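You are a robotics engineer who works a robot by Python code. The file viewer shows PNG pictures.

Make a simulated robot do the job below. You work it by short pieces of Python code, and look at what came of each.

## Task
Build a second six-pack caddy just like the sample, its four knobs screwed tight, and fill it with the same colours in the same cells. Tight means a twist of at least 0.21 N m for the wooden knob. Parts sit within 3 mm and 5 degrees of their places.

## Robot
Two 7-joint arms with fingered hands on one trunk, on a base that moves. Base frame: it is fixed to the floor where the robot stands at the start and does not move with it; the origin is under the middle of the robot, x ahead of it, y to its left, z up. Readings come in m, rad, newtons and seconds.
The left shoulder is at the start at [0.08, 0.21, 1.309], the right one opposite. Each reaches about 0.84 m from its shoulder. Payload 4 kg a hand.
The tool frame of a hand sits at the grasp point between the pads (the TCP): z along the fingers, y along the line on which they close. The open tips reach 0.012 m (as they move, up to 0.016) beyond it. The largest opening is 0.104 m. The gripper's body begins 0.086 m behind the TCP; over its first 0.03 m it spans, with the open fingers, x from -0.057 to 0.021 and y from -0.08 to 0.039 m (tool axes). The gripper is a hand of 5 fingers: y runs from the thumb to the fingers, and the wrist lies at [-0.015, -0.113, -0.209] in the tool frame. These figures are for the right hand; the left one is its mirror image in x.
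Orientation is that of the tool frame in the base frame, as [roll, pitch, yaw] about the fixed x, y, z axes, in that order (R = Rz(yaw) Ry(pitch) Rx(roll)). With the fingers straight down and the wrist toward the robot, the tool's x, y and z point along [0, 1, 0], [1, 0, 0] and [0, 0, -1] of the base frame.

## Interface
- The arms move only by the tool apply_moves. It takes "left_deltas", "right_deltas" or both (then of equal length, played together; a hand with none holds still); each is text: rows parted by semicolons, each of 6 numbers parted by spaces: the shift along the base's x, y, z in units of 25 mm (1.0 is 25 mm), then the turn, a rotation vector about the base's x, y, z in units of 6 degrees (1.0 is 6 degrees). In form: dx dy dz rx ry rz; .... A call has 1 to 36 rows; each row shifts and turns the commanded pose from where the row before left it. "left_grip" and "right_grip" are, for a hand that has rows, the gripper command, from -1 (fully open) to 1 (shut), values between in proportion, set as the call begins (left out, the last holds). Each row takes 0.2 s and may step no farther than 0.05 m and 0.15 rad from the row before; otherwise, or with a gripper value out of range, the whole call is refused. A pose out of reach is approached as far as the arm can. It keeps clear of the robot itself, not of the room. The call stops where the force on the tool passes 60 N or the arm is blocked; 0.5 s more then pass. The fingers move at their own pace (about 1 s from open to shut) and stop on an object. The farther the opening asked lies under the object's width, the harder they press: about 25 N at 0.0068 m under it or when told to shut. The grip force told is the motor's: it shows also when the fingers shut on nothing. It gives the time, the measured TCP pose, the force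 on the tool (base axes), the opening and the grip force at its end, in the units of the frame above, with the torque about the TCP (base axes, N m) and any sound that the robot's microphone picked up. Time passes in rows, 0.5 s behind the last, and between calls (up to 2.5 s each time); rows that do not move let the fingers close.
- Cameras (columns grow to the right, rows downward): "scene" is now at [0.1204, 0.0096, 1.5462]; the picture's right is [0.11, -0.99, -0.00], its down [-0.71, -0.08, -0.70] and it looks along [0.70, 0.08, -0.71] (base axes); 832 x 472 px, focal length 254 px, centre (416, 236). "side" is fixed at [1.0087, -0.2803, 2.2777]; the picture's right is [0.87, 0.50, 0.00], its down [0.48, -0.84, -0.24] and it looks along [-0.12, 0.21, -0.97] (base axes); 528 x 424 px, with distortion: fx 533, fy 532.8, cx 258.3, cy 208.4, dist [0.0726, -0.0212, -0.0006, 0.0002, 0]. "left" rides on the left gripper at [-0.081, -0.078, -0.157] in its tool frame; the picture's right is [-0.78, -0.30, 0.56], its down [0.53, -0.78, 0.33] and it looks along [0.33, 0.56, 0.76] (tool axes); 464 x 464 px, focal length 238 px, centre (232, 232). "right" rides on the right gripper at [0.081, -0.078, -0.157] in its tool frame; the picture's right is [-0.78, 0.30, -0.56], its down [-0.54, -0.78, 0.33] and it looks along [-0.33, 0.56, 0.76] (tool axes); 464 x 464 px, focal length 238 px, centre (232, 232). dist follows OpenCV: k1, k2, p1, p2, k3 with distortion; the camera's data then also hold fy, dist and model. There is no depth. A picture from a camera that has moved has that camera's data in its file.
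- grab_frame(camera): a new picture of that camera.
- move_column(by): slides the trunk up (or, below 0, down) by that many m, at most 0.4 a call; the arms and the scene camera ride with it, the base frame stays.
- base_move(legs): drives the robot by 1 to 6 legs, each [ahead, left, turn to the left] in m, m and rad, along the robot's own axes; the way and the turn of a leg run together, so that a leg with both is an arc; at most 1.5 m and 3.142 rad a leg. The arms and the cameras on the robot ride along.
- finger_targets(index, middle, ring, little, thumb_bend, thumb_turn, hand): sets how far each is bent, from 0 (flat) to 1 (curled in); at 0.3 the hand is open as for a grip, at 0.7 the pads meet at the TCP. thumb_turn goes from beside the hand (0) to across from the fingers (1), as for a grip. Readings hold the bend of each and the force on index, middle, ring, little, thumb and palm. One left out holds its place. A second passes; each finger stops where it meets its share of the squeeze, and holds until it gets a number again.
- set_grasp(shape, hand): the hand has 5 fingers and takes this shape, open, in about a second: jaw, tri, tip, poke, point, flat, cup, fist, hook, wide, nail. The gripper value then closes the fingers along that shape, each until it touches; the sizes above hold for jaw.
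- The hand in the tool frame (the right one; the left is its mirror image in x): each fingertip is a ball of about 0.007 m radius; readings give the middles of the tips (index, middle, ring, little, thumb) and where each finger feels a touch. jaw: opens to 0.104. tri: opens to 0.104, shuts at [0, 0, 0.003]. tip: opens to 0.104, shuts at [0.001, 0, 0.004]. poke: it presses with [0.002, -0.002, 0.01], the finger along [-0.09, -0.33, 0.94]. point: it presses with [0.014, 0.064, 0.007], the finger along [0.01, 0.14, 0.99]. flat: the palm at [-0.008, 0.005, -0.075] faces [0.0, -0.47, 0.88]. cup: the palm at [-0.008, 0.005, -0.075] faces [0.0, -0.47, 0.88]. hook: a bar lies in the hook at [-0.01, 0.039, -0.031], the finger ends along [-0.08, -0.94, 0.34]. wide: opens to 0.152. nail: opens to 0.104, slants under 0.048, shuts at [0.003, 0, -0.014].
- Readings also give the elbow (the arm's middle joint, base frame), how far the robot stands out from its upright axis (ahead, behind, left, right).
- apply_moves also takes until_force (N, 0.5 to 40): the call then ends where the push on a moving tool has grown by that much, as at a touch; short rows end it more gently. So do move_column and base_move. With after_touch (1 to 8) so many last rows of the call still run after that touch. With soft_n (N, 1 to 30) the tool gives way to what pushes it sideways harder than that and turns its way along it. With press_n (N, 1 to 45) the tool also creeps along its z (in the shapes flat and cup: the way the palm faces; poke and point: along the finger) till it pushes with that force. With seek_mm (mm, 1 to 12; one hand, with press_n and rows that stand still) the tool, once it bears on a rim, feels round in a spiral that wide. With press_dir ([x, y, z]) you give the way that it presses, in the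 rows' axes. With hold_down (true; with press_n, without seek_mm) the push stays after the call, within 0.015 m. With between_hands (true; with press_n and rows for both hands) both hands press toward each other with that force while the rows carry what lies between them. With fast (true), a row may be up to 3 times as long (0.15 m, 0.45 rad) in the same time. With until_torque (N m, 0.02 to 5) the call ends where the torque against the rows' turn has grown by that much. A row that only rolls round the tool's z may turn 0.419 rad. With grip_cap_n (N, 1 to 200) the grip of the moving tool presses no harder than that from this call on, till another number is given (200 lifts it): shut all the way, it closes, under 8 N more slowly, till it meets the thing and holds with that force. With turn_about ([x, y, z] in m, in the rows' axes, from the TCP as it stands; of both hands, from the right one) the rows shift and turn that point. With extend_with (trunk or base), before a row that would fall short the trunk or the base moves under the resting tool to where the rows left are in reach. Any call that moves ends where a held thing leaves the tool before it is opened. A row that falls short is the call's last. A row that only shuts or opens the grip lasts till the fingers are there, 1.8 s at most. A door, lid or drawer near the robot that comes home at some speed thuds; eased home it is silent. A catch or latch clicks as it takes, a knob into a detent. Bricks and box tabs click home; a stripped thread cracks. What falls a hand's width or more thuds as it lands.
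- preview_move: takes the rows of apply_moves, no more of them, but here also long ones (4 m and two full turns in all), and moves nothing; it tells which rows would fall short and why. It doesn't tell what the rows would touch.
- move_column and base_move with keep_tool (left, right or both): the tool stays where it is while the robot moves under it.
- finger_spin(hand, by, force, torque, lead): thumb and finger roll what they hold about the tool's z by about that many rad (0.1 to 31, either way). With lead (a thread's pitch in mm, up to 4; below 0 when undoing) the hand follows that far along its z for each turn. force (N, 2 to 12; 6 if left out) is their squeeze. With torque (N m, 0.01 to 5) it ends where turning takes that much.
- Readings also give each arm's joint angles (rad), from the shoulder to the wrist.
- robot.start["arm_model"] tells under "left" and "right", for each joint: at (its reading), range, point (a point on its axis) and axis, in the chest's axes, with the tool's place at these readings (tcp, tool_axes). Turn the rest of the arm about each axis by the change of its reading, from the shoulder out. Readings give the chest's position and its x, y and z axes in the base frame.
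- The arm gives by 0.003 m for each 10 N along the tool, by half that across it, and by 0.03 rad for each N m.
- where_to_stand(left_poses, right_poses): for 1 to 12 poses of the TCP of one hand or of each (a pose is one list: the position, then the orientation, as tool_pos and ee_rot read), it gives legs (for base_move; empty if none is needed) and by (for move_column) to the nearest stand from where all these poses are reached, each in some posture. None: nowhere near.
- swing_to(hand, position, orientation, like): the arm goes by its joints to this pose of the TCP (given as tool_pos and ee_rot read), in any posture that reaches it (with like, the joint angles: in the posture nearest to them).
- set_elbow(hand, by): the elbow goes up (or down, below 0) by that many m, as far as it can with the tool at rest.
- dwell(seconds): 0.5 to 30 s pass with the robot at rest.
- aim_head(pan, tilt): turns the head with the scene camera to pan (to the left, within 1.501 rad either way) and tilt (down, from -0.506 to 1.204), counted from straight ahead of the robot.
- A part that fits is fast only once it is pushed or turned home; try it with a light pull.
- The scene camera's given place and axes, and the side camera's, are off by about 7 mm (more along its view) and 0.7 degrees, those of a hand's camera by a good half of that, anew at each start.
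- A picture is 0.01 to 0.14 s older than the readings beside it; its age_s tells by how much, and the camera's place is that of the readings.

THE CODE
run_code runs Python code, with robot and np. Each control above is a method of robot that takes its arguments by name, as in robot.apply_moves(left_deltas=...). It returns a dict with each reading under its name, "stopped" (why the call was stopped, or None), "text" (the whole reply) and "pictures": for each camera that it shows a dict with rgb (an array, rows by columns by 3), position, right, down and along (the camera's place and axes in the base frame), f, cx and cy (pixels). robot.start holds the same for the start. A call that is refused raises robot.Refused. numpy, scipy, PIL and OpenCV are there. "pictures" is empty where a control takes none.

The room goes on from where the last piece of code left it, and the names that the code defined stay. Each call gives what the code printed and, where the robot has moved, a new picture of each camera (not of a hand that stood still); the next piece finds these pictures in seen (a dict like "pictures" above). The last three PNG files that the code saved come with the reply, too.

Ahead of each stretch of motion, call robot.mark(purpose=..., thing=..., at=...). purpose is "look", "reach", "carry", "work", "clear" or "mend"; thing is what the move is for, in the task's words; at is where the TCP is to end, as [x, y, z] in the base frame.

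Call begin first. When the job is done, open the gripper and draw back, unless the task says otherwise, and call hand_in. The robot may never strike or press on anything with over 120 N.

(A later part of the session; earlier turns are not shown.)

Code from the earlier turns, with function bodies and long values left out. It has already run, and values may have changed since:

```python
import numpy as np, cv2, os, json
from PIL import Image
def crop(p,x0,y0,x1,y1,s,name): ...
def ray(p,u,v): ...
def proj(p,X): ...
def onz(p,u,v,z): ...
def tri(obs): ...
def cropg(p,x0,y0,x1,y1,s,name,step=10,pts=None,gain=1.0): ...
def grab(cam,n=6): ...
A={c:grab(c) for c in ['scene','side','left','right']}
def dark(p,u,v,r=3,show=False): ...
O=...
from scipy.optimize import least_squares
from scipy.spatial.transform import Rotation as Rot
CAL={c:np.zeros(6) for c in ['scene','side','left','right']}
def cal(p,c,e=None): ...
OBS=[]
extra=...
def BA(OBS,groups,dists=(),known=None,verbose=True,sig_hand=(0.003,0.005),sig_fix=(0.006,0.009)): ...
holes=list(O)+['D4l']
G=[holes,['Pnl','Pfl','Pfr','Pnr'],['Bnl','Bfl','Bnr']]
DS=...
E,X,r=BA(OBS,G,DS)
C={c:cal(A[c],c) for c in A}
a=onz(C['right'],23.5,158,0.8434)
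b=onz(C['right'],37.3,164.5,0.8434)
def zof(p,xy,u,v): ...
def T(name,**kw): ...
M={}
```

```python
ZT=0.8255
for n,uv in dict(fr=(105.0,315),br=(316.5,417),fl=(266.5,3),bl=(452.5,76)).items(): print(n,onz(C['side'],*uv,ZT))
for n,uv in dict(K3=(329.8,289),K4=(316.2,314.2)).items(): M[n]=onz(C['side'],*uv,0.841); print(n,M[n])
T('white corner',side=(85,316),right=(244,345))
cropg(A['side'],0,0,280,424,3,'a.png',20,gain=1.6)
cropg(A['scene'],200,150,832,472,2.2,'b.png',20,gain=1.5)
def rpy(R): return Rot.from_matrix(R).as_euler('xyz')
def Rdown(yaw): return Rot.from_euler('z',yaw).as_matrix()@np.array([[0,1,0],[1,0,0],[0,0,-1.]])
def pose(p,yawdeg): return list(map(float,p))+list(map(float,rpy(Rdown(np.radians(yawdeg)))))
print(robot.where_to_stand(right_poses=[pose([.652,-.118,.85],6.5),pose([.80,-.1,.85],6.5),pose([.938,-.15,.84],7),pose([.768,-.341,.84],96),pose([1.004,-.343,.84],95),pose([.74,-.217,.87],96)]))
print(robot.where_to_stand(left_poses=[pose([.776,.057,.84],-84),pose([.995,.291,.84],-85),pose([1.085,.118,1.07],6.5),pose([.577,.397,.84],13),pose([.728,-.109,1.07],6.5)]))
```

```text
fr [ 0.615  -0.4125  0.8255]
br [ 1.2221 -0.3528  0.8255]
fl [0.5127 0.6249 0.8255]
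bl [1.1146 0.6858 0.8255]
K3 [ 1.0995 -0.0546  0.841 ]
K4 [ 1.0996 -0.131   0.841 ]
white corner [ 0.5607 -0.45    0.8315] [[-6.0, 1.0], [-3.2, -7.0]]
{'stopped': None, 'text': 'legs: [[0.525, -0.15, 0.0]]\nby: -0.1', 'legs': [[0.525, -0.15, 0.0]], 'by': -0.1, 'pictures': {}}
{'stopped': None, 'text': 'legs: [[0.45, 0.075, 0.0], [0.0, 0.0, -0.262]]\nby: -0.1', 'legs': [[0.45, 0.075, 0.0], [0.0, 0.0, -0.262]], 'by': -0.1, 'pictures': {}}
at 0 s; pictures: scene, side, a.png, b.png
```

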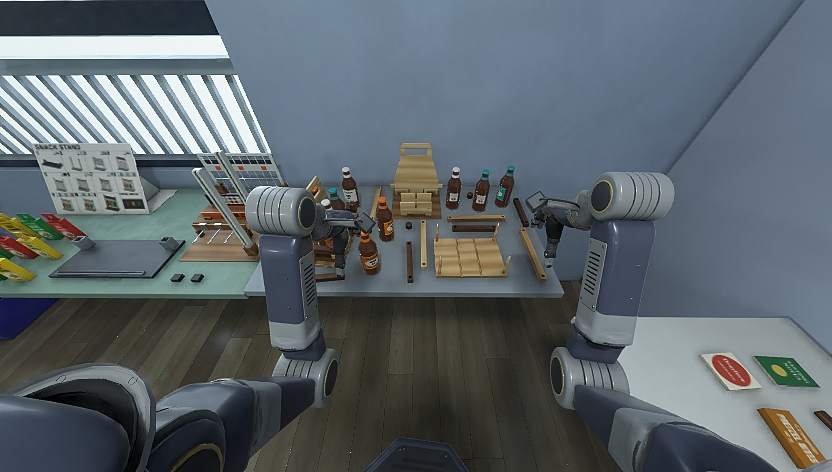

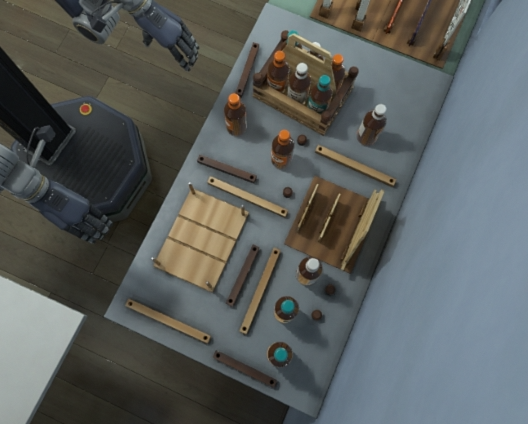

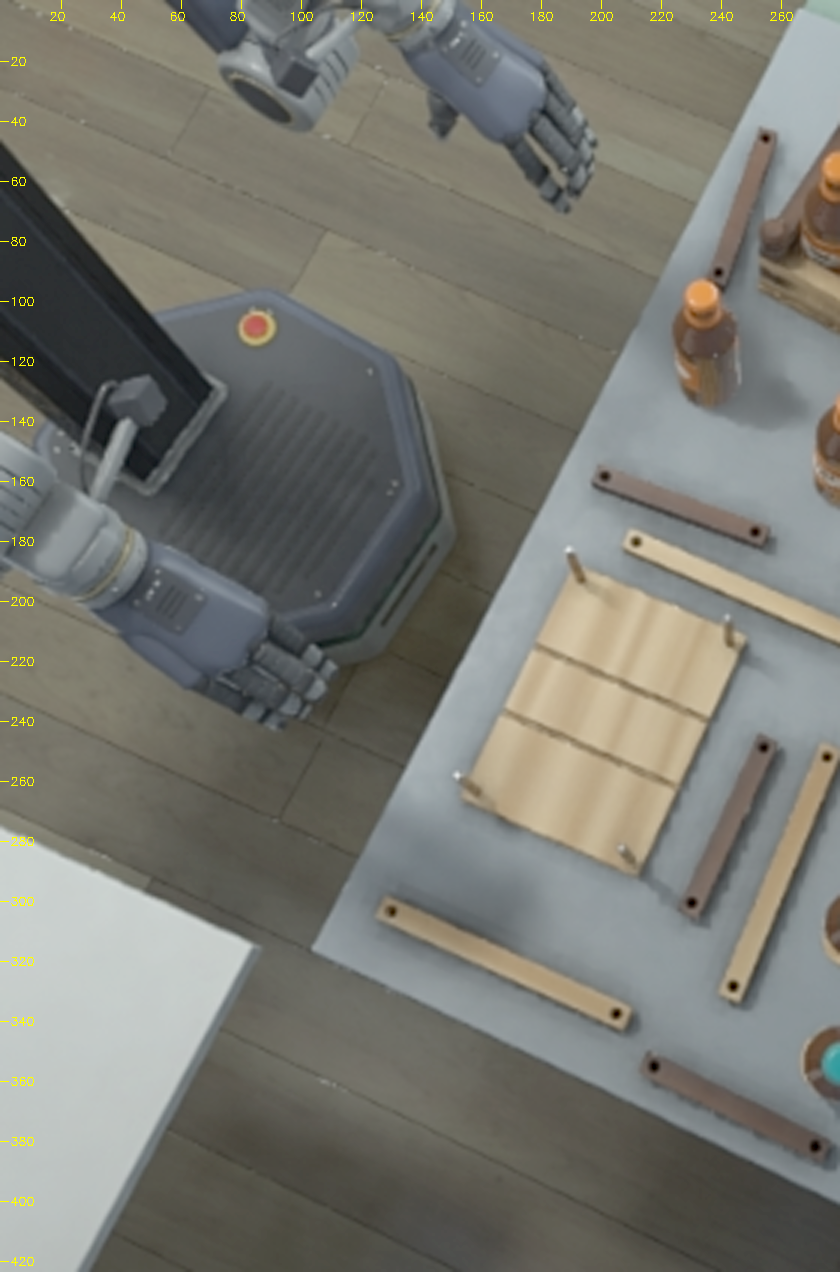

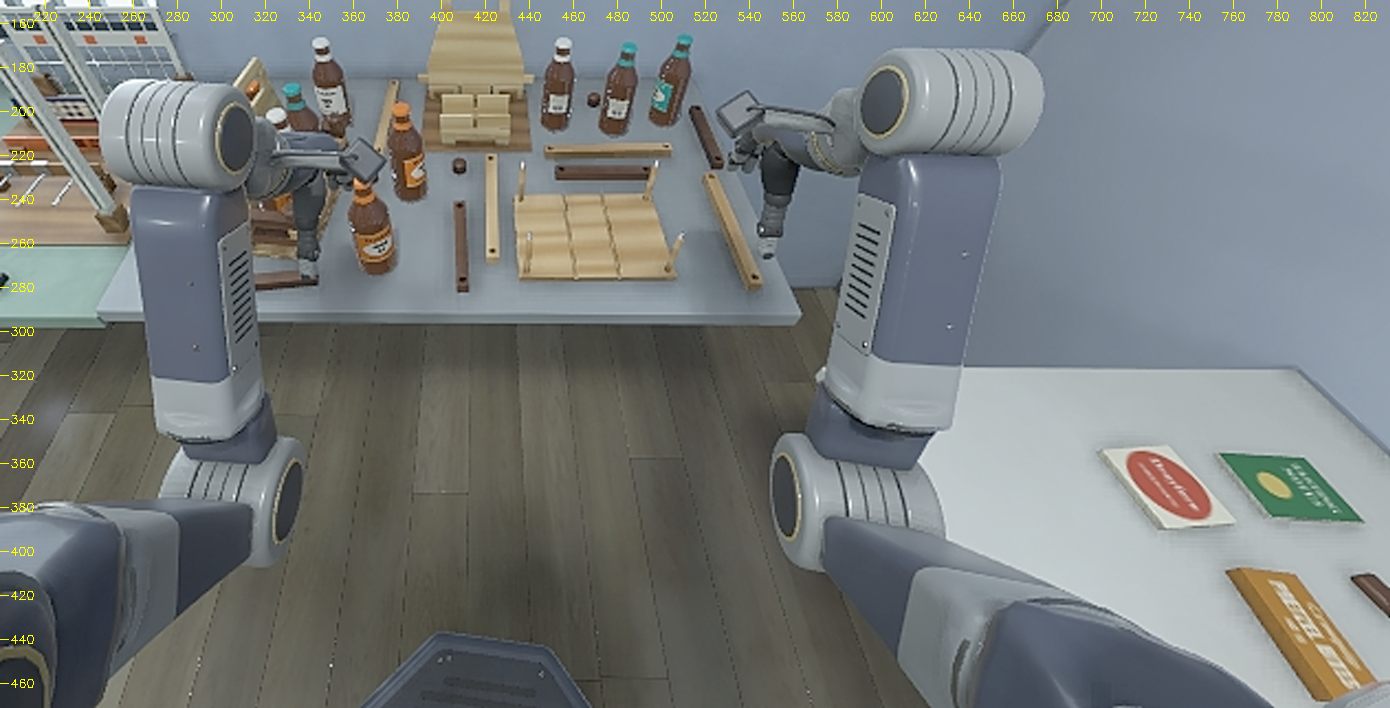

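```python
AM=robot.start['arm_model']
class Arm:
    def __init__(s,m):
        s.q0=np.array(m['at']);s.rng=np.array(m['range']);s.p=np.array(m['point']);s.a=np.array(m['axis']);s.a/=np.linalg.norm(s.a,axis=1)[:,None]
        s.t=np.array(m['tcp']);R=np.array(m['tool_axes']).T;u,_,vt=np.linalg.svd(R);s.R=u@vt
    def fk(s,q):
        R=np.eye(3);t=np.zeros(3);ps=[];ax=[]
        for i in range(7):
            ps.append(R@s.p[i]+t);ax.append(R@s.a[i])
            a=s.a[i];th=q[i]-s.q0[i];K=np.array([[0,-a[2],a[1]],[a[2],0,-a[0]],[-a[1],a[0],0]])
            Ri=np.eye(3)+np.sin(th)*K+(1-np.cos(th))*K@K;ti=s.p[i]-Ri@s.p[i]
            t=R@ti+t;R=R@Ri
        return R@s.t+t,R@s.R,np.array(ps),np.array(ax)
    def ik(s,p,R,q,qref=None,n=60,k0=0.1):
        q=np.array(q,float)
        for it in range(n):
            t,Rt,ps,ax=s.fk(q)
            e=np.concatenate([p-t,0.3*Rot.from_matrix(R@Rt.T).as_rotvec()])
            J=np.concatenate([np.cross(ax,t-ps).T,0.3*ax.T])
            Ji=J.T@np.linalg.inv(J@J.T+1e-4*np.eye(6))
            dq=Ji@e
            if qref is not None and it<n-10: dq+=(np.eye(7)-Ji@J)@(k0*(qref-q))
            dq*=min(1,0.3/max(1e-9,np.abs(dq).max()))
            q=np.clip(q+dq,s.rng[:,0]+.02,s.rng[:,1]-.02)
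            if qref is None and np.linalg.norm(e)<1e-4: break
        t,Rt,ps,ax=s.fk(q)
        return q,np.linalg.norm(p-t)+0.3*Rot.from_matrix(R@Rt.T).magnitude(),ps
ARM={h:Arm(AM[h]) for h in('left','right')}
def tochest(p,R,st):
    Rz=Rot.from_euler('z',st[2]).as_matrix()
    return Rz.T@(np.array(p)-[st[0],st[1],st[3]]),Rz.T@R
poses=dict(right=dict(L2=([.938,-.15,.838],7.6),D2=([.877,-.139,.838],6),L3=([.768,-.341,.838],96),D3=([1.004,-.343,.838],95),
  pn=([.652,-.118,.847],6.5),pnH=([.652,-.118,.96],6.5),pf=([.804,-.1,.847],6.5),pr=([.74,-.218,.865],96.5),prH=([.74,-.218,.96],96.5),K4=([1.1,-.131,.838],60),T2=([1.06,-.268,1.0],10),bn=([.70,-.18,1.11],10)),
 left=dict(L1=([.776,.057,.838],-84),D1=([.683,.099,.838],-81),L4=([.995,.291,.838],-85),D4=([.577,.397,.838],13),V2=([1.0,.14,.885],6),Pan=([1.087,.119,1.065],6),PanH=([1.087,.119,1.12],6),
  pPan=([.728,-.109,1.17],6.5),pl=([.716,0,.865],-83.5),pn=([.652,-.118,.88],6.5),pv=([.70,-.145,.89],-83.5),K3=([1.1,-.055,.838],-60)))
def evalst(st,verbose=True):
    for h in poses:
        for n,(p,y) in poses[h].items():
            pc,Rc=tochest(p,Rdown(np.radians(y)),st)
            qr=np.array([0.3,0.5,0,1.6,0,-1.3,0]) if h=='left' else np.array([0.3,0.5,0,1.6,0,-1.3,0])
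            q,e,ps=ARM[h].ik(pc,Rc,ARM[h].q0,qr)
            el=Rot.from_euler('z',st[2]).apply(ps[3])+[st[0],st[1],st[3]]
            print(h[0],n.ljust(5),'err %.3f'%e,np.round(q,2),'elbow',np.round(el,2),'sw %.2f'%np.linalg.norm(ps[5]-ps[1]))
evalst([0.45,-0.03,0.05,1.28])
```

```text
r L2    err 0.000 [ 0.07  0.08 -0.22  1.65 -0.03 -1.09  0.08] elbow [ 0.54 -0.24  0.98] sw 0.38
r D2    err 0.000 [ 0.05 -0.12 -0.27  1.83 -0.14 -1.08  0.18] elbow [ 0.48 -0.24  0.98] sw 0.33
r L3    err 0.086 [ 0.86  0.21 -0.12  1.51  0.56 -1.99 -2.16] elbow [ 0.57 -0.27  0.98] sw 0.41
r D3    err 0.000 [ 0.45  1.01  0.12  0.31  0.45 -1.66 -2.14] elbow [ 0.76 -0.33  1.1 ] sw 0.59
r pn    err 0.000 [ 0.16 -1.08 -0.43  2.18 -0.6  -0.55  0.29] elbow [ 0.27 -0.22  1.15] sw 0.24
r pnH   err 0.000 [-0.36 -0.85 -0.64  2.53 -0.87 -1.25  0.68] elbow [ 0.33 -0.34  1.1 ] sw 0.14
r pf    err 0.000 [-0.01 -0.33 -0.41  1.99 -0.35 -1.08  0.37] elbow [ 0.42 -0.25  1.  ] sw 0.29
r pr    err 0.039 [ 0.3  -0.06  0.13  1.87  0.65 -1.99 -1.82] elbow [ 0.5  -0.22  0.98] sw 0.32
r prH   err 0.190 [ 0.88  0.17 -0.44  2.08  0.94 -1.99 -1.44] elbow [ 0.55 -0.27  0.98] sw 0.27
r K4    err 0.000 [ 0.03  0.89  0.08  0.52  0.55 -1.14 -1.25] elbow [ 0.76 -0.23  1.08] sw 0.57
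r T2    err 0.000 [ 0.25  0.68 -0.06  1.44  0.22 -1.5  -0.26] elbow [ 0.71 -0.27  1.04] sw 0.43
r bn    err 0.121 [ 0.98  1.36 -0.94  2.55  1.4  -1.99  1.43] elbow [ 0.7  -0.48  1.21] sw 0.14
l L1    err 0.000 [ 0.09 -0.04 -0.18  1.76  0.63 -1.61 -1.36] elbow [0.49 0.18 0.98] sw 0.35
l D1    err 0.000 [ 0.02 -0.39  0.08  2.01  0.67 -1.61 -1.52] elbow [0.38 0.17 1.01] sw 0.29
l L4    err 0.000 [ 0.36  0.96  0.11  0.39  0.5  -1.6  -1.99] elbow [0.73 0.27 1.09] sw 0.58
l D4    err 0.000 [ 0.81 -0.34  0.74  1.91  0.85 -1.49 -1.32] elbow [0.45 0.09 1.  ] sw 0.31
l V2    err 0.000 [-0.02  0.37 -0.19  1.48 -0.1  -1.22  0.27] elbow [0.61 0.19 0.99] sw 0.42
l Pan   err 0.000 [-0.11  0.93 -0.13  1.26 -0.06 -1.56  0.25] elbow [0.74 0.17 1.09] sw 0.46
l PanH  err 0.000 [-0.11  1.05 -0.12  1.25 -0.05 -1.67  0.24] elbow [0.77 0.17 1.12] sw 0.46
l pPan  err 0.015 [-1.74  1.05  0.53  1.88 -1.39 -1.99  0.29] elbow [ 0.48 -0.06  1.12] sw 0.32
l pl    err 0.000 [-0.09 -0.19 -0.25  1.98  0.54 -1.52 -1.13] elbow [0.44 0.19 0.99] sw 0.30
l pn    err 0.000 [-0.85  0.18 -0.79  1.74 -0.54 -1.9   1.52] elbow [0.55 0.16 0.98] sw 0.36
l pv    err 0.000 [-0.32  0.11 -0.63  1.82  0.39 -1.35 -0.52] elbow [0.54 0.19 0.98] sw 0.34
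l K3    err 0.072 [-0.29  1.19  0.29  0.05  0.37 -0.79 -1.18] elbow [0.78 0.11 1.15] sw 0.60
at 0 s; pictures: none, as the robot has not moved
```

```python
r=robot.preview_move(right_deltas="0 -2 -4 0 0 7.5; 0 -2 -4 0 0 7.5"); print({k:v for k,v in r.items() if k!='pictures'})
def lin(a,b,n): return [np.array(a)+(np.array(b)-np.array(a))*t for t in np.linspace(0,1,n)]
def hand_spheres(h,gap=0.104,shape='jaw'):
    S=[];W=np.array([-0.015,-0.113,-0.209]);a=np.array([0,.606,.796])
    for t in (0.03,0.05,0.07): S.append((W+a*t,0.036,'j7'))
    S.append((W+a*0.095,0.028,'j7'))
    for x in (-0.041,-0.018,0.005):
        for y,z in ((-0.035,-0.112),(-0.012,-0.10),(0.008,-0.09),(0.024,-0.080)): S.append((np.array([x,y,z]),0.018,'palm'))
    S.append((np.array([0.081,-0.078,-0.157])-0.012*np.array([-.33,.56,.76]),0.024,'cam'))
    for p in lin([0.07,-0.09,-0.17],W+a*0.05,4): S.append((p,0.014,'camarm'))
    g=gap/2+0.007
    for i,(x,z) in enumerate(((0.006,.004),(-0.011,.004),(-0.028,0),(-0.043,-0.016))):
        gg=g
        tip=np.array([x,gg,z]);mid=np.array([x+(0.005 if i==0 else -0.002*i),0.037+0.47*gg,-0.036+z*.5-0.1*gg]);mcp=np.array([x+(0.005 if i==0 else -0.002*i),0.03,-0.076])
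        for k,p in enumerate(lin(tip,mid,5)): S.append((p,0.007+0.0006*k,'f%d'%i))
        for p in lin(mid,mcp,3)[1:]: S.append((p,0.0105,'f%d'%i))
    tip=np.array([0,-g,0.003]);mid=np.array([0.003,-0.033-0.38*g,-0.04]);b=np.array([0.003,-0.03,-0.09])
    for k,p in enumerate(lin(tip,mid,5)): S.append((p,0.007+0.001*k,'th'))
    for k,p in enumerate(lin(mid,b,4)[1:]): S.append((p,0.013+0.002*k,'th'))
    c=np.array([s[0] for s in S]); 
    if h=='left': c[:,0]*=-1
    return c,np.array([s[1] for s in S]),[s[2] for s in S]
def arm_spheres(h,q,st):
    t,R,ps,ax=ARM[h].fk(q);S=[]
    for s in (-.018,.018): S.append((ps[5]+ax[5]*s,0.042,'wrist'))
    for p in lin(ps[3],ps[5],8)[1:-1]: S.append((p,0.042,'fore'))
    for s in (-.012,.012): S.append((ps[3]+ax[3]*s,0.058,'elbow'))
    for p in lin(ps[1],ps[3],6)[1:-1]: S.append((p,0.052,'upper'))
    c=Rot.from_euler('z',st[2]).apply(np.array([s[0] for s in S]))+[st[0],st[1],st[3]]
    return c,np.array([s[1] for s in S]),[s[2] for s in S]
def tool(r,h): return np.array(r[h+'_tool_pos']),Rot.from_euler('xyz',r[h+'_ee_rot']).as_matrix()
def stand(r):
    cp=r['chest position'];ca=np.array(r['chest axes']);return [cp[0],cp[1],float(np.arctan2(ca[0][1],ca[0][0])),cp[2]]
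def overlay(p,x0,y0,x1,y1,s,name,sph,gain=1.4):
    cropg(p,x0,y0,x1,y1,s,name,20,gain=gain);im=np.array(Image.open(name))
    for c,r_,_ in sph:
        uv=proj(p,c);d=(c-p['position'])@p['along']
        for (u,v),rr,dd in zip(uv,r_,d):
            if dd>0.05: cv2.circle(im,(int((u-x0+.5)*s),int((v-y0+.5)*s)),int(rr/dd*p['f']*s),(255,60,60),1)
    Image.fromarray(im).save(name)
r0=robot.start;sph=[]
for h in('left','right'):
    p,R=tool(r0,h);c,rr,n=hand_spheres(h);sph.append((c@R.T+p,rr,n));sph.append(arm_spheres(h,r0[h+'_joint angles'],stand(r0)))
overlay(C['side'],0,0,220,260,5,'a.png',sph);overlay(C['scene'],230,160,700,430,3,'b.png',sph);overlay(C['right'],150,150,464,464,3,'c.png',sph[2:3])
```

```text
{'stopped': None, 'text': 'every row is in reach\nright fingertips at the last pose, as now bent (base frame): [[0.524, -0.266, 0.924], [0.541, -0.265, 0.923], [0.558, -0.265, 0.927], [0.573, -0.267, 0.946], [0.53, -0.383, 0.925]]', 'every row is in reach': '', 'right fingertips at the last pose, as now bent (base frame)': [[0.524, -0.266, 0.924], [0.541, -0.265, 0.923], [0.558, -0.265, 0.927], [0.573, -0.267, 0.946], [0.53, -0.383, 0.925]]}
at 0 s; pictures: scene, side, a.png, b.png, c.png
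```

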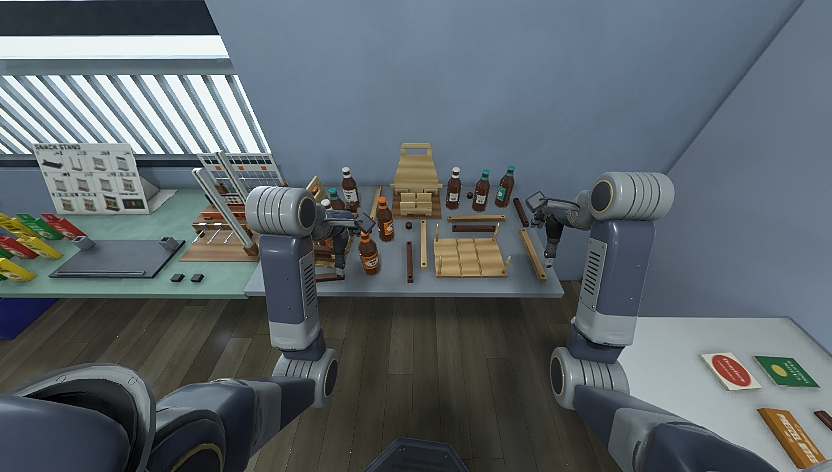

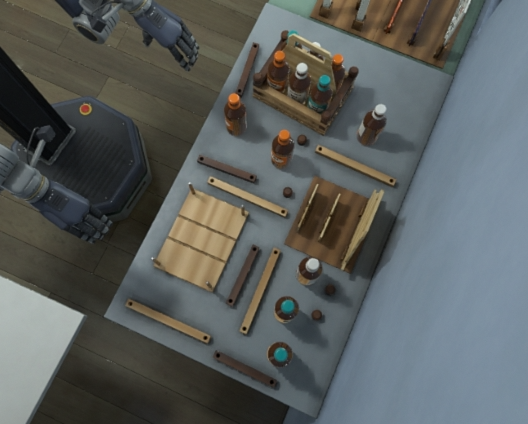

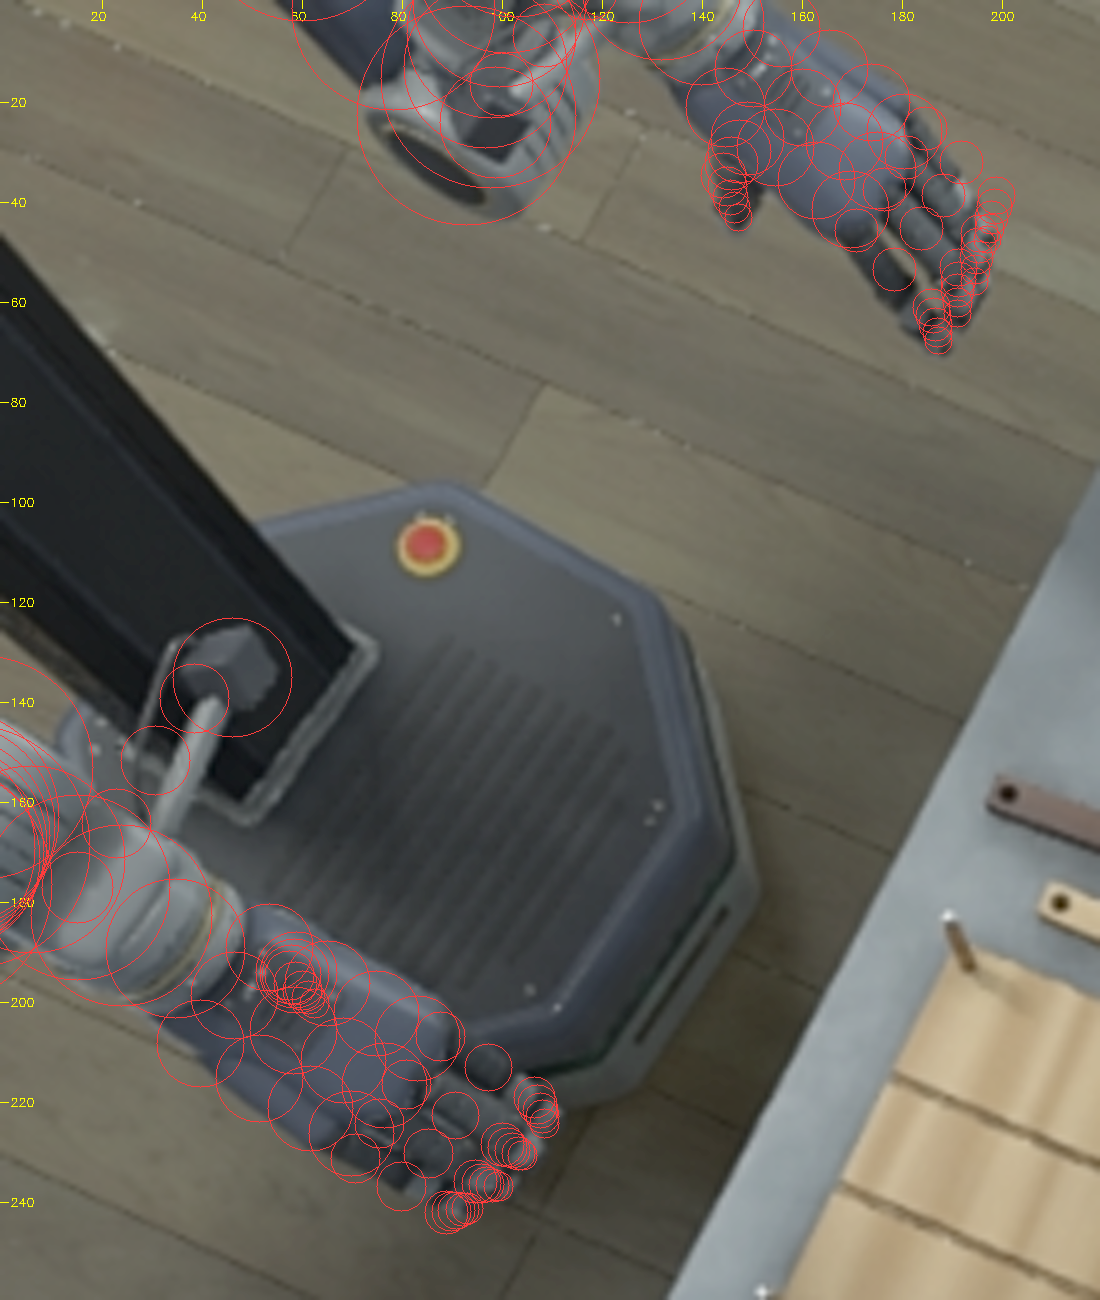

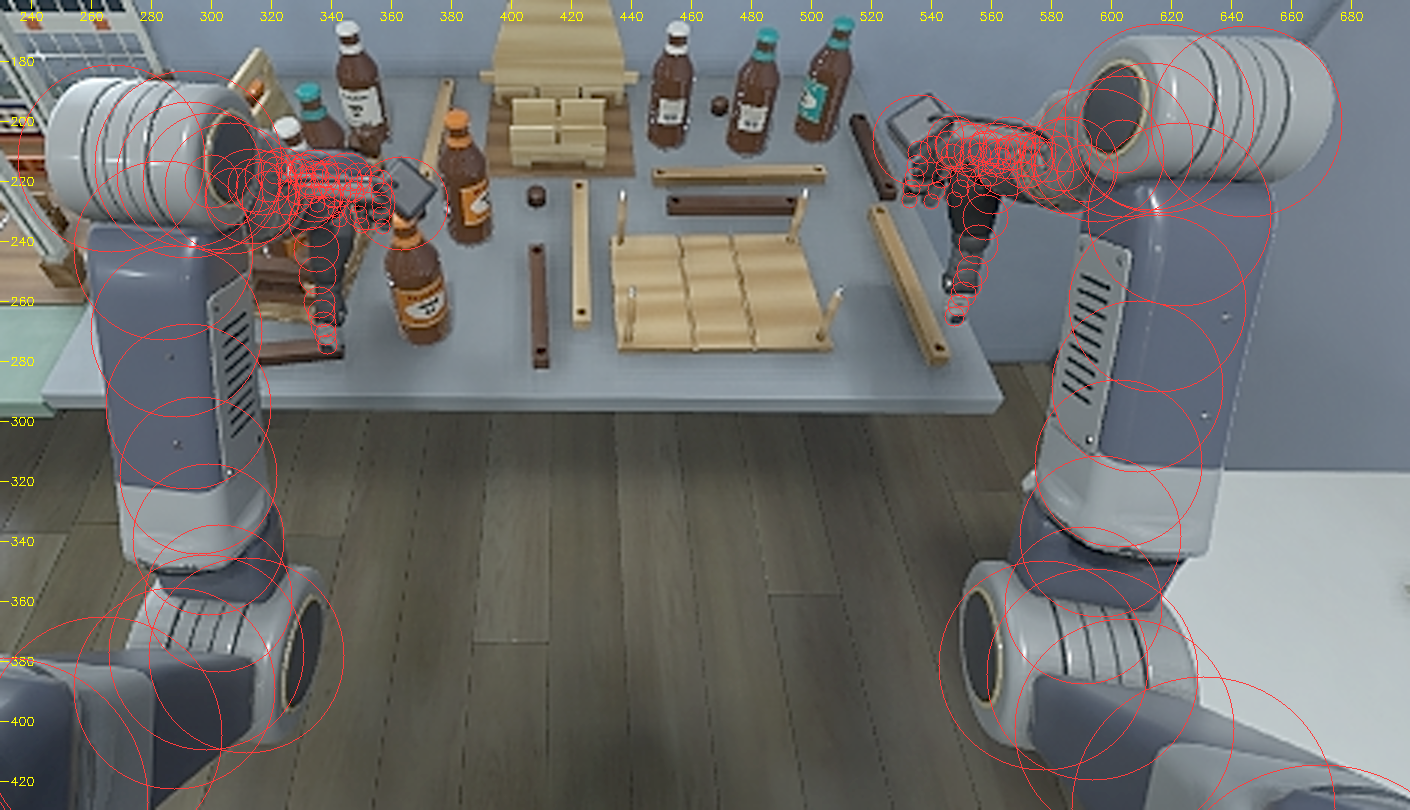

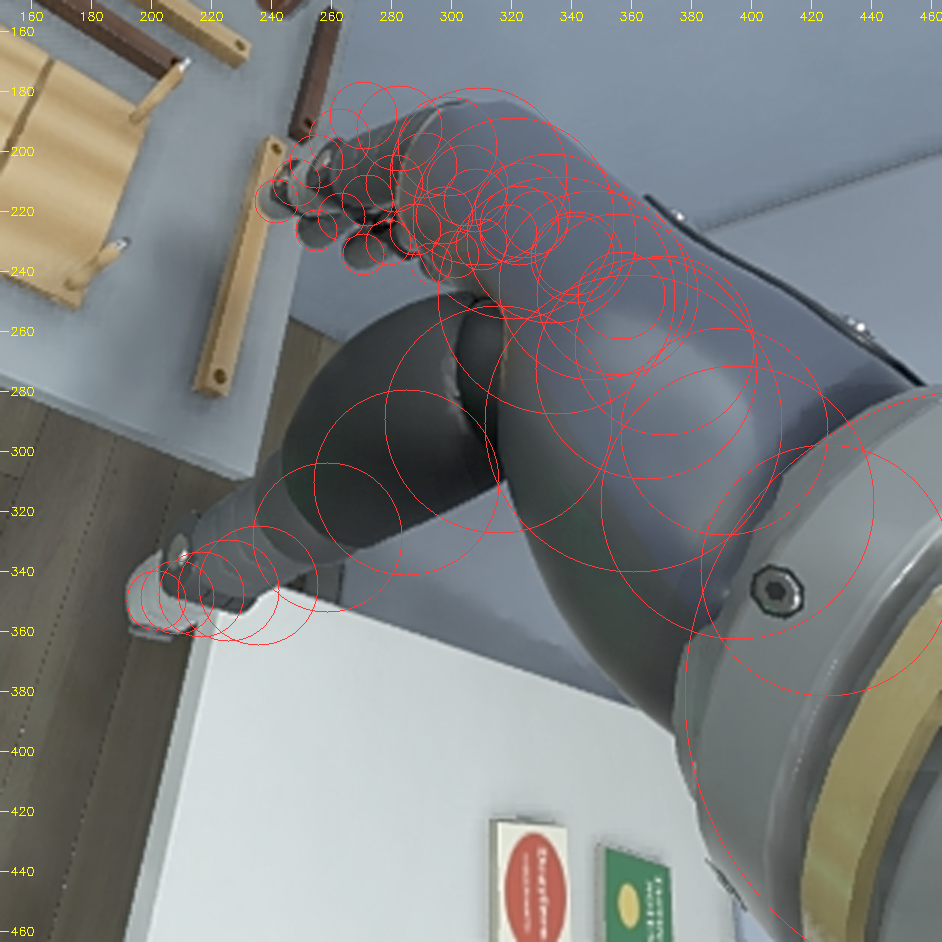

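```python
def hand_spheres(h,gap=0.104,shape='jaw',other=None):
    S=[];W=np.array([-0.015,-0.113,-0.209]);a=np.array([0,.606,.796])
    for t in (0.03,0.05,0.07): S.append((W+a*t,0.036,'j7'))
    S.append((W+a*0.095,0.030,'j7'));S.append((np.array([-.018,-.04,-.112]),0.032,'palm'))
    for x in (-0.040,-0.018,0.003):
        for y,z in ((-0.035,-0.115),(-0.012,-0.103),(0.006,-0.092),(0.02,-0.082)): S.append((np.array([x,y,z]),0.018,'palm'))
    S.append((np.array([0.081,-0.078,-0.157])-0.012*np.array([-.33,.56,.76]),0.021,'cam'))
    for p in lin([0.07,-0.09,-0.17],W+a*0.05,5): S.append((p,0.012,'camarm'))
    g=gap/2+0.007
    for i,(x,z) in enumerate(((0.006,.004),(-0.011,.004),(-0.028,0),(-0.043,-0.016))):
        gg=g
        if (shape=='tri' and i>1) or (shape=='tip' and i>0):
            if other is not None: x,gg,z=other[i]
            else: gg=0.059
        tip=np.array([x,gg,z]);x0=(0.012,-0.009,-0.028,-0.045)[i];mid=np.array([(x+x0)/2,0.034+0.42*gg,-0.036+z*.5-0.05*gg]);mcp=np.array([x0,0.026,-0.076])
        for k,p in enumerate(lin(tip,mid,5)): S.append((p,0.007+0.0006*k,'f%d'%i))
        for p in lin(mid,mcp,4)[1:]: S.append((p,0.0105,'f%d'%i))
    tip=np.array([0,-g,0.003]);mid=np.array([0.003,-0.028-0.36*g,-0.04]);b=np.array([0.006,-0.02,-0.088])
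    for k,p in enumerate(lin(tip,mid,5)): S.append((p,0.007+0.0012*k,'th'))
    for k,p in enumerate(lin(mid,b,4)[1:]): S.append((p,0.015+0.002*k,'th'))
    c=np.array([s[0] for s in S]); 
    if h=='left': c[:,0]*=-1
    return c,np.array([s[1] for s in S]),[s[2] for s in S]
def sd_box(c,cen,yaw,half):
    d=Rot.from_euler('z',-yaw).apply(c-np.array(cen));q=np.abs(d)-half
    return np.linalg.norm(np.maximum(q,0),axis=1)+np.minimum(q.max(1),0)
BPROF=np.array([[0.029,0],[0.029,0.112],[0.0145,0.15],[0.0145,0.184],[0,0.184]])
def sd_rev(c,base,prof):
    P_=np.stack([np.hypot(c[:,0]-base[0],c[:,1]-base[1]),c[:,2]-base[2]],1);d=np.full(len(c),9.)
    for a,b in zip(prof[:-1],prof[1:]):
        t=np.clip(((P_-a)@(b-a))/((b-a)@(b-a)),0,1);d=np.minimum(d,np.linalg.norm(P_-a-t[:,None]*(b-a),axis=1))
    ins=(P_[:,1]<prof[-1,1])&(P_[:,1]>0)&(P_[:,0]<np.interp(P_[:,1],prof[:-1,1],prof[:-1,0]))
    return np.where(ins,-d,d)
WORLD={}
for n in ['W1','W2','T1','T2','O1','O2']: WORLD[n]=('rev',[M[n][0],M[n][1],ZT],BPROF)
for i,x in enumerate((.681,.75,.818)):
    for j,y in enumerate((.391,.459)): WORLD['sb%d%d'%(i,j)]=('rev',[x,y,ZT+.009],BPROF)
WORLD['sample']=('box',[.75,.425,ZT+.052],-0.015,np.array([.122,.09,.052]))
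WORLD['samplepan']=('box',[.75,.425,ZT+.13],-0.015,np.array([.07,.005,.13]))
WORLD['panel']=('box',[1.087,.118,ZT+.128],.105,np.array([.005,.062,.128]));WORLD['panel2']=('box',[1.087,.118,ZT+.08],.105,np.array([.005,.10,.08]));WORLD['panel3']=('box',[1.087,.118,ZT+.05],.105,np.array([.005,.12,.012]))
WORLD['v1']=('box',[.939,.1036,ZT+.037],.105,np.array([.003,.066,.037]));WORLD['v2']=('box',[1.0035,.1097,ZT+.037],.105,np.array([.003,.066,.037]))
WORLD['wall']=('box',[1.168+.5,.167+.052,1.5],.103,np.array([.5,3,1.5]))
for n in ['Pnl','Pnr','Pfl','Pfr']: WORLD[n]=('rev',[X[n][0],X[n][1],ZT],np.array([[.005,0],[.005,.1],[0,.1]]))
def clear(c,r_,names,skip=()):
    out=[]
    for k,w in WORLD.items():
        if k in skip: continue
        d=(sd_rev(c,w[1],w[2]) if w[0]=='rev' else sd_box(c,*w[1:]))-r_
        i=int(d.argmin());out.append((round(float(d[i]),3),k,names[i]))
    return sorted(out)
def clear_pose(h,p,R,gap=0.045,shape='tri',q=None,st=None,skip=(),other=None):
    c,rr,n=hand_spheres(h,gap,shape,other);c=c@R.T+np.array(p)
    if q is not None:
        c2,r2,n2=arm_spheres(h,q,st);c=np.vstack([c,c2]);rr=np.concatenate([rr,r2]);n=n+n2
    return clear(c,rr,n,skip)
def postures(h,p,R,st):
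    # all swivel solutions, shoulder joint 1 sampled
    pc,Rc=tochest(p,R,st);out=[]
    for j1 in (-.9,-.45,0,.45,.9):
        for j7 in (-1.2,1.2):
            qr=np.array([j1,0.4,0,1.5,0,-1.3,j7]);q,e,ps=ARM[h].ik(pc,Rc,qr,None,n=40)
            if e<0.001: out.append(q)
    return out
def evalst(st,poses):
    for h,n,p,y in poses:
        R=Rdown(np.radians(y));qs=postures(h,p,R,st)
        if not qs: print(h[0],n,'NO');continue
        mg=[np.minimum(q-ARM[h].rng[:,0],ARM[h].rng[:,1]-q).min() for q in qs];q=qs[int(np.argmax(mg))]
        cl=[clear_pose(h,p,R,q=q_,st=st)[0] for q_ in qs]
        print(h[0],n.ljust(5),len(qs),'marg %.2f'%max(mg),np.round(q,2),min(cl),max(cl))
PA=[('right','L3',[.768,-.341,.841],96),('right','L3H',[.768,-.341,.96],96),('right','L1',[.776,.057,.841],96),('right','D1',[.683,.099,.841],99),('right','D2',[.877,-.139,.841],6),('right','L2',[.938,-.15,.841],7.6),
('right','pn',[.652,-.118,.85],6.5),('right','pnH',[.652,-.118,.96],6.5),('right','pf',[.804,-.1,.85],6.5),('right','pr',[.74,-.218,.868],96.5),('right','prH',[.74,-.218,.96],96.5),('right','pl',[.716,0,.868],96.5),
('left','D4',[.577,.397,.841],13),('left','pl',[.716,0,.9],-83.5),('left','L1',[.776,.057,.841],-84),('left','D1',[.683,.099,.841],-81)]
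evalst([0.34,0.0,0.10,1.39],PA)
```

```text
r L3    9 marg 0.37 [ 0.87  0.59 -0.39  0.67  0.74 -1.64 -2.27] (0.056, 'Pfr', 'f3') (0.056, 'Pfr', 'f3')
r L3H   1 marg 0.03 [ 0.94  0.57 -0.4   1.1   0.78 -1.97 -2.02] (0.072, 'Pfr', 'f2') (0.072, 'Pfr', 'f2')
r L1    9 marg 0.88 [ 0.1   0.46 -0.69  0.91  0.96 -1.08 -1.38] (-0.004, 'Pfl', 'palm') (-0.004, 'Pfl', 'palm')
r D1    9 marg 1.00 [ 0.22  0.3  -1.    1.16  0.87 -1.01 -1.17] (0.051, 'O1', 'f0') (0.051, 'O1', 'f0')
r D2    10 marg 1.16 [ 0.43  0.2  -0.55  1.19  0.03 -0.72  0.13] (0.023, 'Pfr', 'palm') (0.023, 'Pfr', 'palm')
r L2    10 marg 0.90 [ 0.38  0.43 -0.59  0.93  0.18 -0.66  0.1 ] (-0.017, 'T1', 'f2') (-0.017, 'T1', 'f2')
r pn    10 marg 0.61 [-0.36 -0.54 -0.01  1.76 -0.37 -0.64  0.59] (0.048, 'Pnr', 'palm') (0.048, 'Pnr', 'palm')
r pnH   10 marg 0.42 [-0.7  -0.6   0.16  2.15 -0.29 -1.02  0.66] (0.091, 'Pnr', 'f3') (0.091, 'Pnr', 'f3')
r pf    10 marg 1.11 [-0.19 -0.05  0.01  1.44 -0.14 -0.76  0.24] (0.049, 'Pfr', 'palm') (0.049, 'Pfr', 'palm')
r pr    9 marg 0.29 [ 0.73  0.26 -0.34  1.2   0.67 -1.71 -1.98] (0.026, 'Pfr', 'palm') (0.026, 'Pfr', 'palm')
r prH   3 marg 0.06 [ 0.74  0.29 -0.35  1.47  0.74 -1.95 -1.79] (0.066, 'Pfr', 'f1') (0.066, 'Pfr', 'f1')
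r pl    9 marg 0.68 [ 0.38  0.16 -0.67  1.33  0.74 -1.33 -1.43] (0.026, 'Pfl', 'palm') (0.026, 'Pfl', 'palm')
l D4    10 marg 0.83 [ 0.97 -0.32  0.08  1.61  0.65 -0.97 -1.2 ] (-0.009, 'sample', 'f2') (-0.009, 'sample', 'f2')
l pl    9 marg 0.79 [ 0.25  0.26 -0.84  1.37  0.76 -1.21 -1.1 ] (0.049, 'Pfl', 'palm') (0.049, 'Pfl', 'palm')
l L1    9 marg 0.87 [ 0.16  0.42 -0.65  0.95  0.92 -1.13 -1.43] (-0.011, 'Pfl', 'f1') (-0.011, 'Pfl', 'f1')
l D1    9 marg 0.70 [ 0.49  0.02 -0.62  1.35  0.68 -1.3  -1.55] (-0.003, 'O1', 'wrist') (-0.003, 'O1', 'wrist')
at 0 s; pictures: none, as the robot has not moved
```

```python
from scipy.spatial.transform import Slerp
LAST=dict(robot.start)
def upd(r):
    LAST.update({k:v for k,v in r.items() if k!='pictures'}); return r
def yawof(R): return np.degrees(np.arctan2(R[1,1],R[0,1]))
def rep(r,h,extra=False):
    p,R=tool(r,h)
    print('t',r['t'],'stop',r['stopped'],h,p,'yaw %.2f'%yawof(R),'z',R[:,2],'F',r[h+'_ft_force'],'T',r[h+'_torque'],'gap',r[h+'_finger_gap'],'gf',r[h+'_grip_force'])
    if extra: print('  q',r[h+'_joint angles'],'elbow',r[h+'_elbow'],'chest',r['chest position'],'ff',r[h+'_finger forces'],'tips',r[h+'_fingertips'])
    for k in r:
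        if 'sound' in k or 'heard' in k or 'micro' in k: print('  ',k,r[k])
def gen(p0,R0,wps,v=0.04,w=0.13,blend=0.03,acc=2.0,vend=None):
    Ps=[np.array(p0,float)]+[np.array(a[0],float) for a in wps];Rs=[R0]+[a[1] for a in wps]
    dp=[Ps[0]];dq=[Rot.from_matrix(R0).as_quat()];sp=[v]
    for i in range(len(Ps)-1):
        vi=wps[i][2] if len(wps[i])>2 else v
        L=np.linalg.norm(Ps[i+1]-Ps[i]);th=Rot.from_matrix(Rs[i+1]@Rs[i].T).magnitude();n=max(2,int(np.ceil(max(L,th*0.2)/0.001)))
        sl=Slerp([0,1],Rot.from_matrix([Rs[i],Rs[i+1]]));ts=np.arange(1,n+1)/n
        for t,q in zip(ts,sl(ts).as_quat()):
            dp.append(Ps[i]+t*(Ps[i+1]-Ps[i]));dq.append(q if q@dq[-1]>0 else -q);sp.append(vi)
    D=np.hstack([np.array(dp),np.array(dq)]);N=len(D);cs=np.vstack([np.zeros(7),np.cumsum(D,0)]);S=D.copy();k=int(blend/0.001)
    for i in range(N):
        m=min(k,i,N-1-i);S[i]=(cs[i+m+1]-cs[i-m])/(2*m+1)
    pp=S[:,:3];rr=Rot.from_quat(S[:,3:])
    ds=np.maximum(np.linalg.norm(np.diff(pp,axis=0),axis=1)/np.array(sp[1:]),(rr[1:]*rr[:-1].inv()).magnitude()/w)+1e-9
    s=np.concatenate([[0],np.cumsum(ds)]);Lt=s[-1]
    n=max(1,int(np.ceil(Lt+acc*min(1,Lt/2))));tt=np.linspace(0,n,400);vel=np.minimum(1,np.minimum(tt,n-tt)/acc+0.15);cum=np.concatenate([[0],np.cumsum((vel[1:]+vel[:-1])/2)]);cum*=Lt/cum[-1]
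    si=np.interp(np.arange(n+1),tt,cum);out=np.stack([np.interp(si,s,S[:,j]) for j in range(7)],1)
    return out[:,:3],Rot.from_quat(out[:,3:])
def rows(pp,rr):
    d=np.hstack([np.diff(pp,axis=0)/0.025,(rr[1:]*rr[:-1].inv()).as_rotvec()/np.radians(6)]);return d
def txt(d): return '; '.join(' '.join('%.4f'%x for x in r_) for r_ in d)
def check(h,pp,rr,gap=0.045,shape='tri',skip=(),held=None,other=None,st=None,q=None,show=True):
    st=stand(LAST) if st is None else st;q=np.array(LAST[h+'_joint angles']) if q is None else q;worst={};emax=0;mg=9
    for i in range(1,len(pp)):
        R=rr[i].as_matrix();q,e,_=ARM[h].ik(*tochest(pp[i],R,st),q,None,n=20);emax=max(emax,e);mg=min(mg,np.minimum(q-ARM[h].rng[:,0],ARM[h].rng[:,1]-q).min())
        cl=clear_pose(h,pp[i],R,gap,shape,q,st,skip,other)
        if held is not None: cl=cl+clear(held[0]@R.T+pp[i],held[1],['held']*len(held[1]),skip)
        for d,k,n in cl:
            if k not in worst or d<worst[k][0]: worst[k]=(d,k,n,i)
    if show: print('rows',len(pp)-1,'ikerr %.3f marg %.2f'%(emax,mg),'q_end',np.round(q,2),sorted(worst.values())[:4])
    return min(worst.values())[0],q
def gval(gap): return float(np.clip(1-gap/0.052,-1,1))
def plan(h,wps,**kw):
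    p0,R0=tool(LAST,h);return gen(p0,R0,wps,**kw)
def go(h,pr,gap=None,grip=None,hold=0,extra=False,**kw):
    d=rows(*pr)
    if hold: d=np.vstack([d,np.zeros((hold,6))])
    if gap is not None: grip=gval(gap)
    for i in range(0,len(d),36):
        a={h+'_deltas':txt(d[i:i+36])}
        if grip is not None and i==0: a[h+'_grip']=grip
        r=upd(robot.apply_moves(**a,**kw))
        if r['stopped']: break
    rep(r,h,extra);p,R=tool(r,h)
    print('  err mm',np.round((p-pr[0][-1])*1000,1),'rot',np.round(Rot.from_matrix(R@pr[1][-1].as_matrix().T).as_rotvec(),4))
    return r
def prev(h,pr):
    r=robot.preview_move(**{h+'_deltas':txt(rows(*pr)[:36])});print(r['text'].split('\n'+h+' fingertips')[0]);return r
def RY(y): return Rdown(np.radians(y))
robot.mark(purpose='reach',thing='long slat at the right',at=[0.768,-0.341,0.842])
r=upd(robot.move_column(by=0.11));print(r['stopped'],r['chest position'])
r=upd(robot.base_move(legs=[[0.34,-0.015,0.10]]));print(r['text'])
```

```text
None [0.0037, -0.0005, 1.4186]
t: 5.0
left_tool_pos: [0.7937, 0.2532, 1.2207]
left_ee_rot: [-3.138, 0.0, 1.673]
left_ft_force: [1.3, -0.3, 0.7]
left_torque: [-0.05, 0.02, -0.01]
left_finger_gap: 0.1036
left_grip_force: 0.1
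left_shape: jaw
left_bend: [0.3, 0.3, 0.3, 0.3, 0.3, 0.97]
left_finger forces: [0.0, 0.0, 0.0, 0.0, 0.0, 0.0]
left_fingertips: [[-0.0062, 0.0573, 0.0039], [0.0105, 0.0588, 0.004], [0.0275, 0.0601, 0.0003], [0.0429, 0.0564, -0.0188], [0.0001, -0.0594, 0.0019]]
left_joint angles: [0.066, 0.59, -0.035, 2.054, 0.042, -1.997, -0.002]
left_elbow: [0.5469, 0.2438, 1.1567]
right_tool_pos: [0.8951, -0.1671, 1.2349]
right_ee_rot: [-3.141, -0.003, 1.67]
right_ft_force: [-0.5, -0.4, 0.4]
right_torque: [0.02, -0.02, 0.02]
right_finger_gap: 0.1036
right_grip_force: 0.2
right_shape: jaw
right_bend: [0.3, 0.3, 0.3, 0.3, 0.3, 0.97]
right_finger forces: [0.1, 0.0, 0.1, 0.1, 0.1, 0.0]
right_fingertips: [[0.006, 0.0574, 0.0038], [-0.0111, 0.0586, 0.0049], [-0.0277, 0.0591, 0.0003], [-0.0429, 0.0569, -0.0193], [-0.0004, -0.0582, 0.0021]]
right_joint angles: [0.206, 0.752, -0.15, 1.819, 0.148, -1.909, 0.037]
right_elbow: [0.6324, -0.2221, 1.1848]
trunk travel left (down, up): [-0.794, 0.046]
robot x, y, heading: [0.3401, -0.0005, 0.097]
stands out: [0.609, 0.27, 0.279, 0.302]
chest position: [0.3474, 0.0041, 1.419]
chest axes: [[0.9949, 0.1007, -0.0037], [-0.1007, 0.9949, 0.0002], [0.0037, 0.0002, 1.0]]
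head pan, tilt: [0.112, 0.791]
at 5 s; pictures: scene, right, left, side
```

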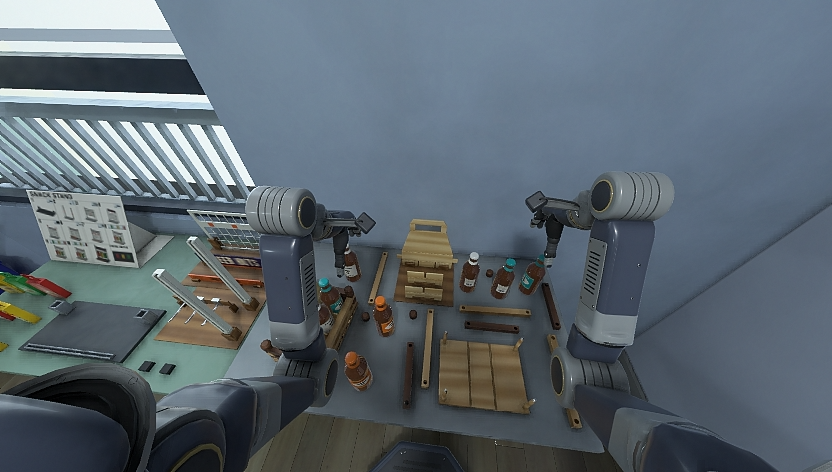

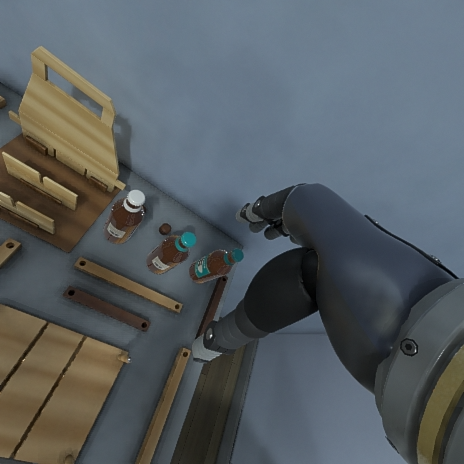

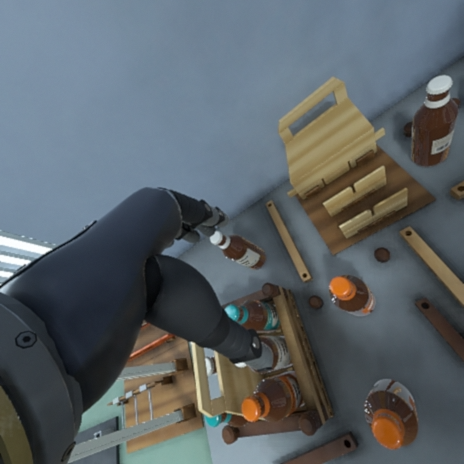

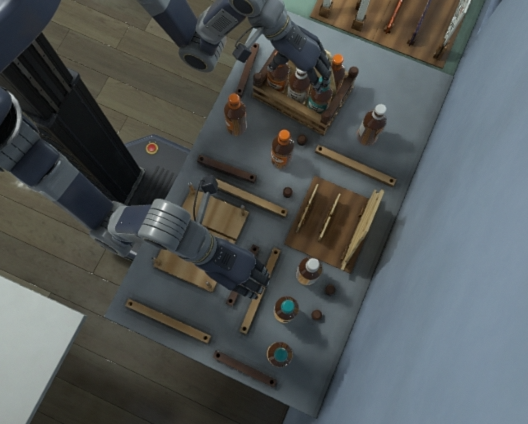

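```python
B={c:grab(c) for c in ['scene','left','right']}
for rr_,PP in ((robot.start,A),(LAST,B)):
  for h in('left','right'):
    p,R=tool(rr_,h);q=PP[h];print(h,R.T@(q['position']-p),R.T@q['right'],R.T@q['along'])
def autoobs(p,c,names,rmm=0.0075,tol=2.5):
    pc=cal(p,c);out=[]
    for n in names:
        uv=proj(pc,X[n]);d=(X[n]-pc['position'])@pc['along'];H,W=p['rgb'].shape[:2]
        if d<0.05 or not(5<uv[0]<W-5 and 5<uv[1]<H-5): continue
        r_=max(2,int(round(rmm/d*p['f'])));u,v=dark(p,*uv,r=r_);out.append((n,u,v,u-uv[0],v-uv[1]))
    return out
def montage(p,items,name,half=14,s=6,gain=1.5,cols=7):
    tiles=[]
    for it in items:
        n,u,v=it[:3];t=cv2.getRectSubPix(p['rgb'],(2*half+1,2*half+1),(float(u),float(v)));t=cv2.resize(t,None,fx=s,fy=s,interpolation=cv2.INTER_CUBIC)
        t=np.ascontiguousarray((255*(t/255.)**(1/gain)).astype(np.uint8));m=int((half+.5)*s);cv2.circle(t,(m,m),1,(255,0,0),-1);cv2.putText(t,n,(2,12),0,.45,(255,255,0),1);tiles.append(t)
    while len(tiles)%cols: tiles.append(np.zeros_like(tiles[0]))
    Image.fromarray(np.vstack([np.hstack(tiles[i:i+cols]) for i in range(0,len(tiles),cols)])).save(name)
AO={}
for c,f_ in zip(B,'abc'):
    AO[c]=autoobs(B[c],c,holes);print(c,[(a[0],round(a[3],1),round(a[4],1)) for a in AO[c]]);montage(B[c],AO[c],f_+'.png')
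```

```text
left [-0.083  -0.0781 -0.1574] [-0.7749 -0.297   0.558 ] [0.3344 0.5566 0.7605]
right [ 0.0821 -0.0787 -0.1585] [-0.7764  0.2971 -0.556 ] [-0.3333  0.5551  0.762 ]
left [-0.0806 -0.079  -0.1559] [-0.776  -0.2969  0.5566] [0.3329 0.5566 0.7612]
right [ 0.0816 -0.0787 -0.1588] [-0.7756  0.2974 -0.5566] [-0.3344  0.5543  0.7622]
scene [('L1n', np.float64(0.6), np.float64(-0.6)), ('L1f', np.float64(0.4), np.float64(-0.6)), ('L2l', np.float64(0.2), np.float64(-0.6)), ('L2r', np.float64(0.3), np.float64(-0.6)), ('L3n', np.float64(1.4), np.float64(-0.6)), ('L3f', np.float64(0.9), np.float64(-0.6)), ('L4n', np.float64(0.3), np.float64(-0.3)), ('L4f', np.float64(0.2), np.float64(-0.1)), ('D1n', np.float64(1.1), np.float64(-0.4)), ('D1f', np.float64(0.4), np.float64(-0.9)), ('D2l', np.float64(0.3), np.float64(-0.7)), ('D2r', np.float64(0.4), np.float64(-0.8)), ('D3n', np.float64(0.7), np.float64(-0.6)), ('D3f', np.float64(0.3), np.float64(-0.6)), ('D4r', np.float64(3.4), np.float64(0.1)), ('D4l', np.float64(3.9), np.float64(2.3))]
left [('L1f', np.float64(-0.7), np.float64(-1.1)), ('L4n', np.float64(-0.5), np.float64(-1.0)), ('L4f', np.float64(-0.2), np.float64(-0.7)), ('D1f', np.float64(-1.0), np.float64(-1.5)), ('D4r', np.float64(-1.0), np.float64(-2.4))]
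right [('L1f', np.float64(2.8), np.float64(-0.7)), ('L2l', np.float64(1.3), np.float64(-1.0)), ('L2r', np.float64(0.5), np.float64(-1.2)), ('L3f', np.float64(0.4), np.float64(-1.0)), ('D2l', np.float64(1.3), np.float64(-1.2)), ('D2r', np.float64(0.8), np.float64(-1.5)), ('D3n', np.float64(2.4), np.float64(1.1)), ('D3f', np.float64(0.3), np.float64(-0.8))]
at 5 s; pictures: a.png, b.png, c.png
```

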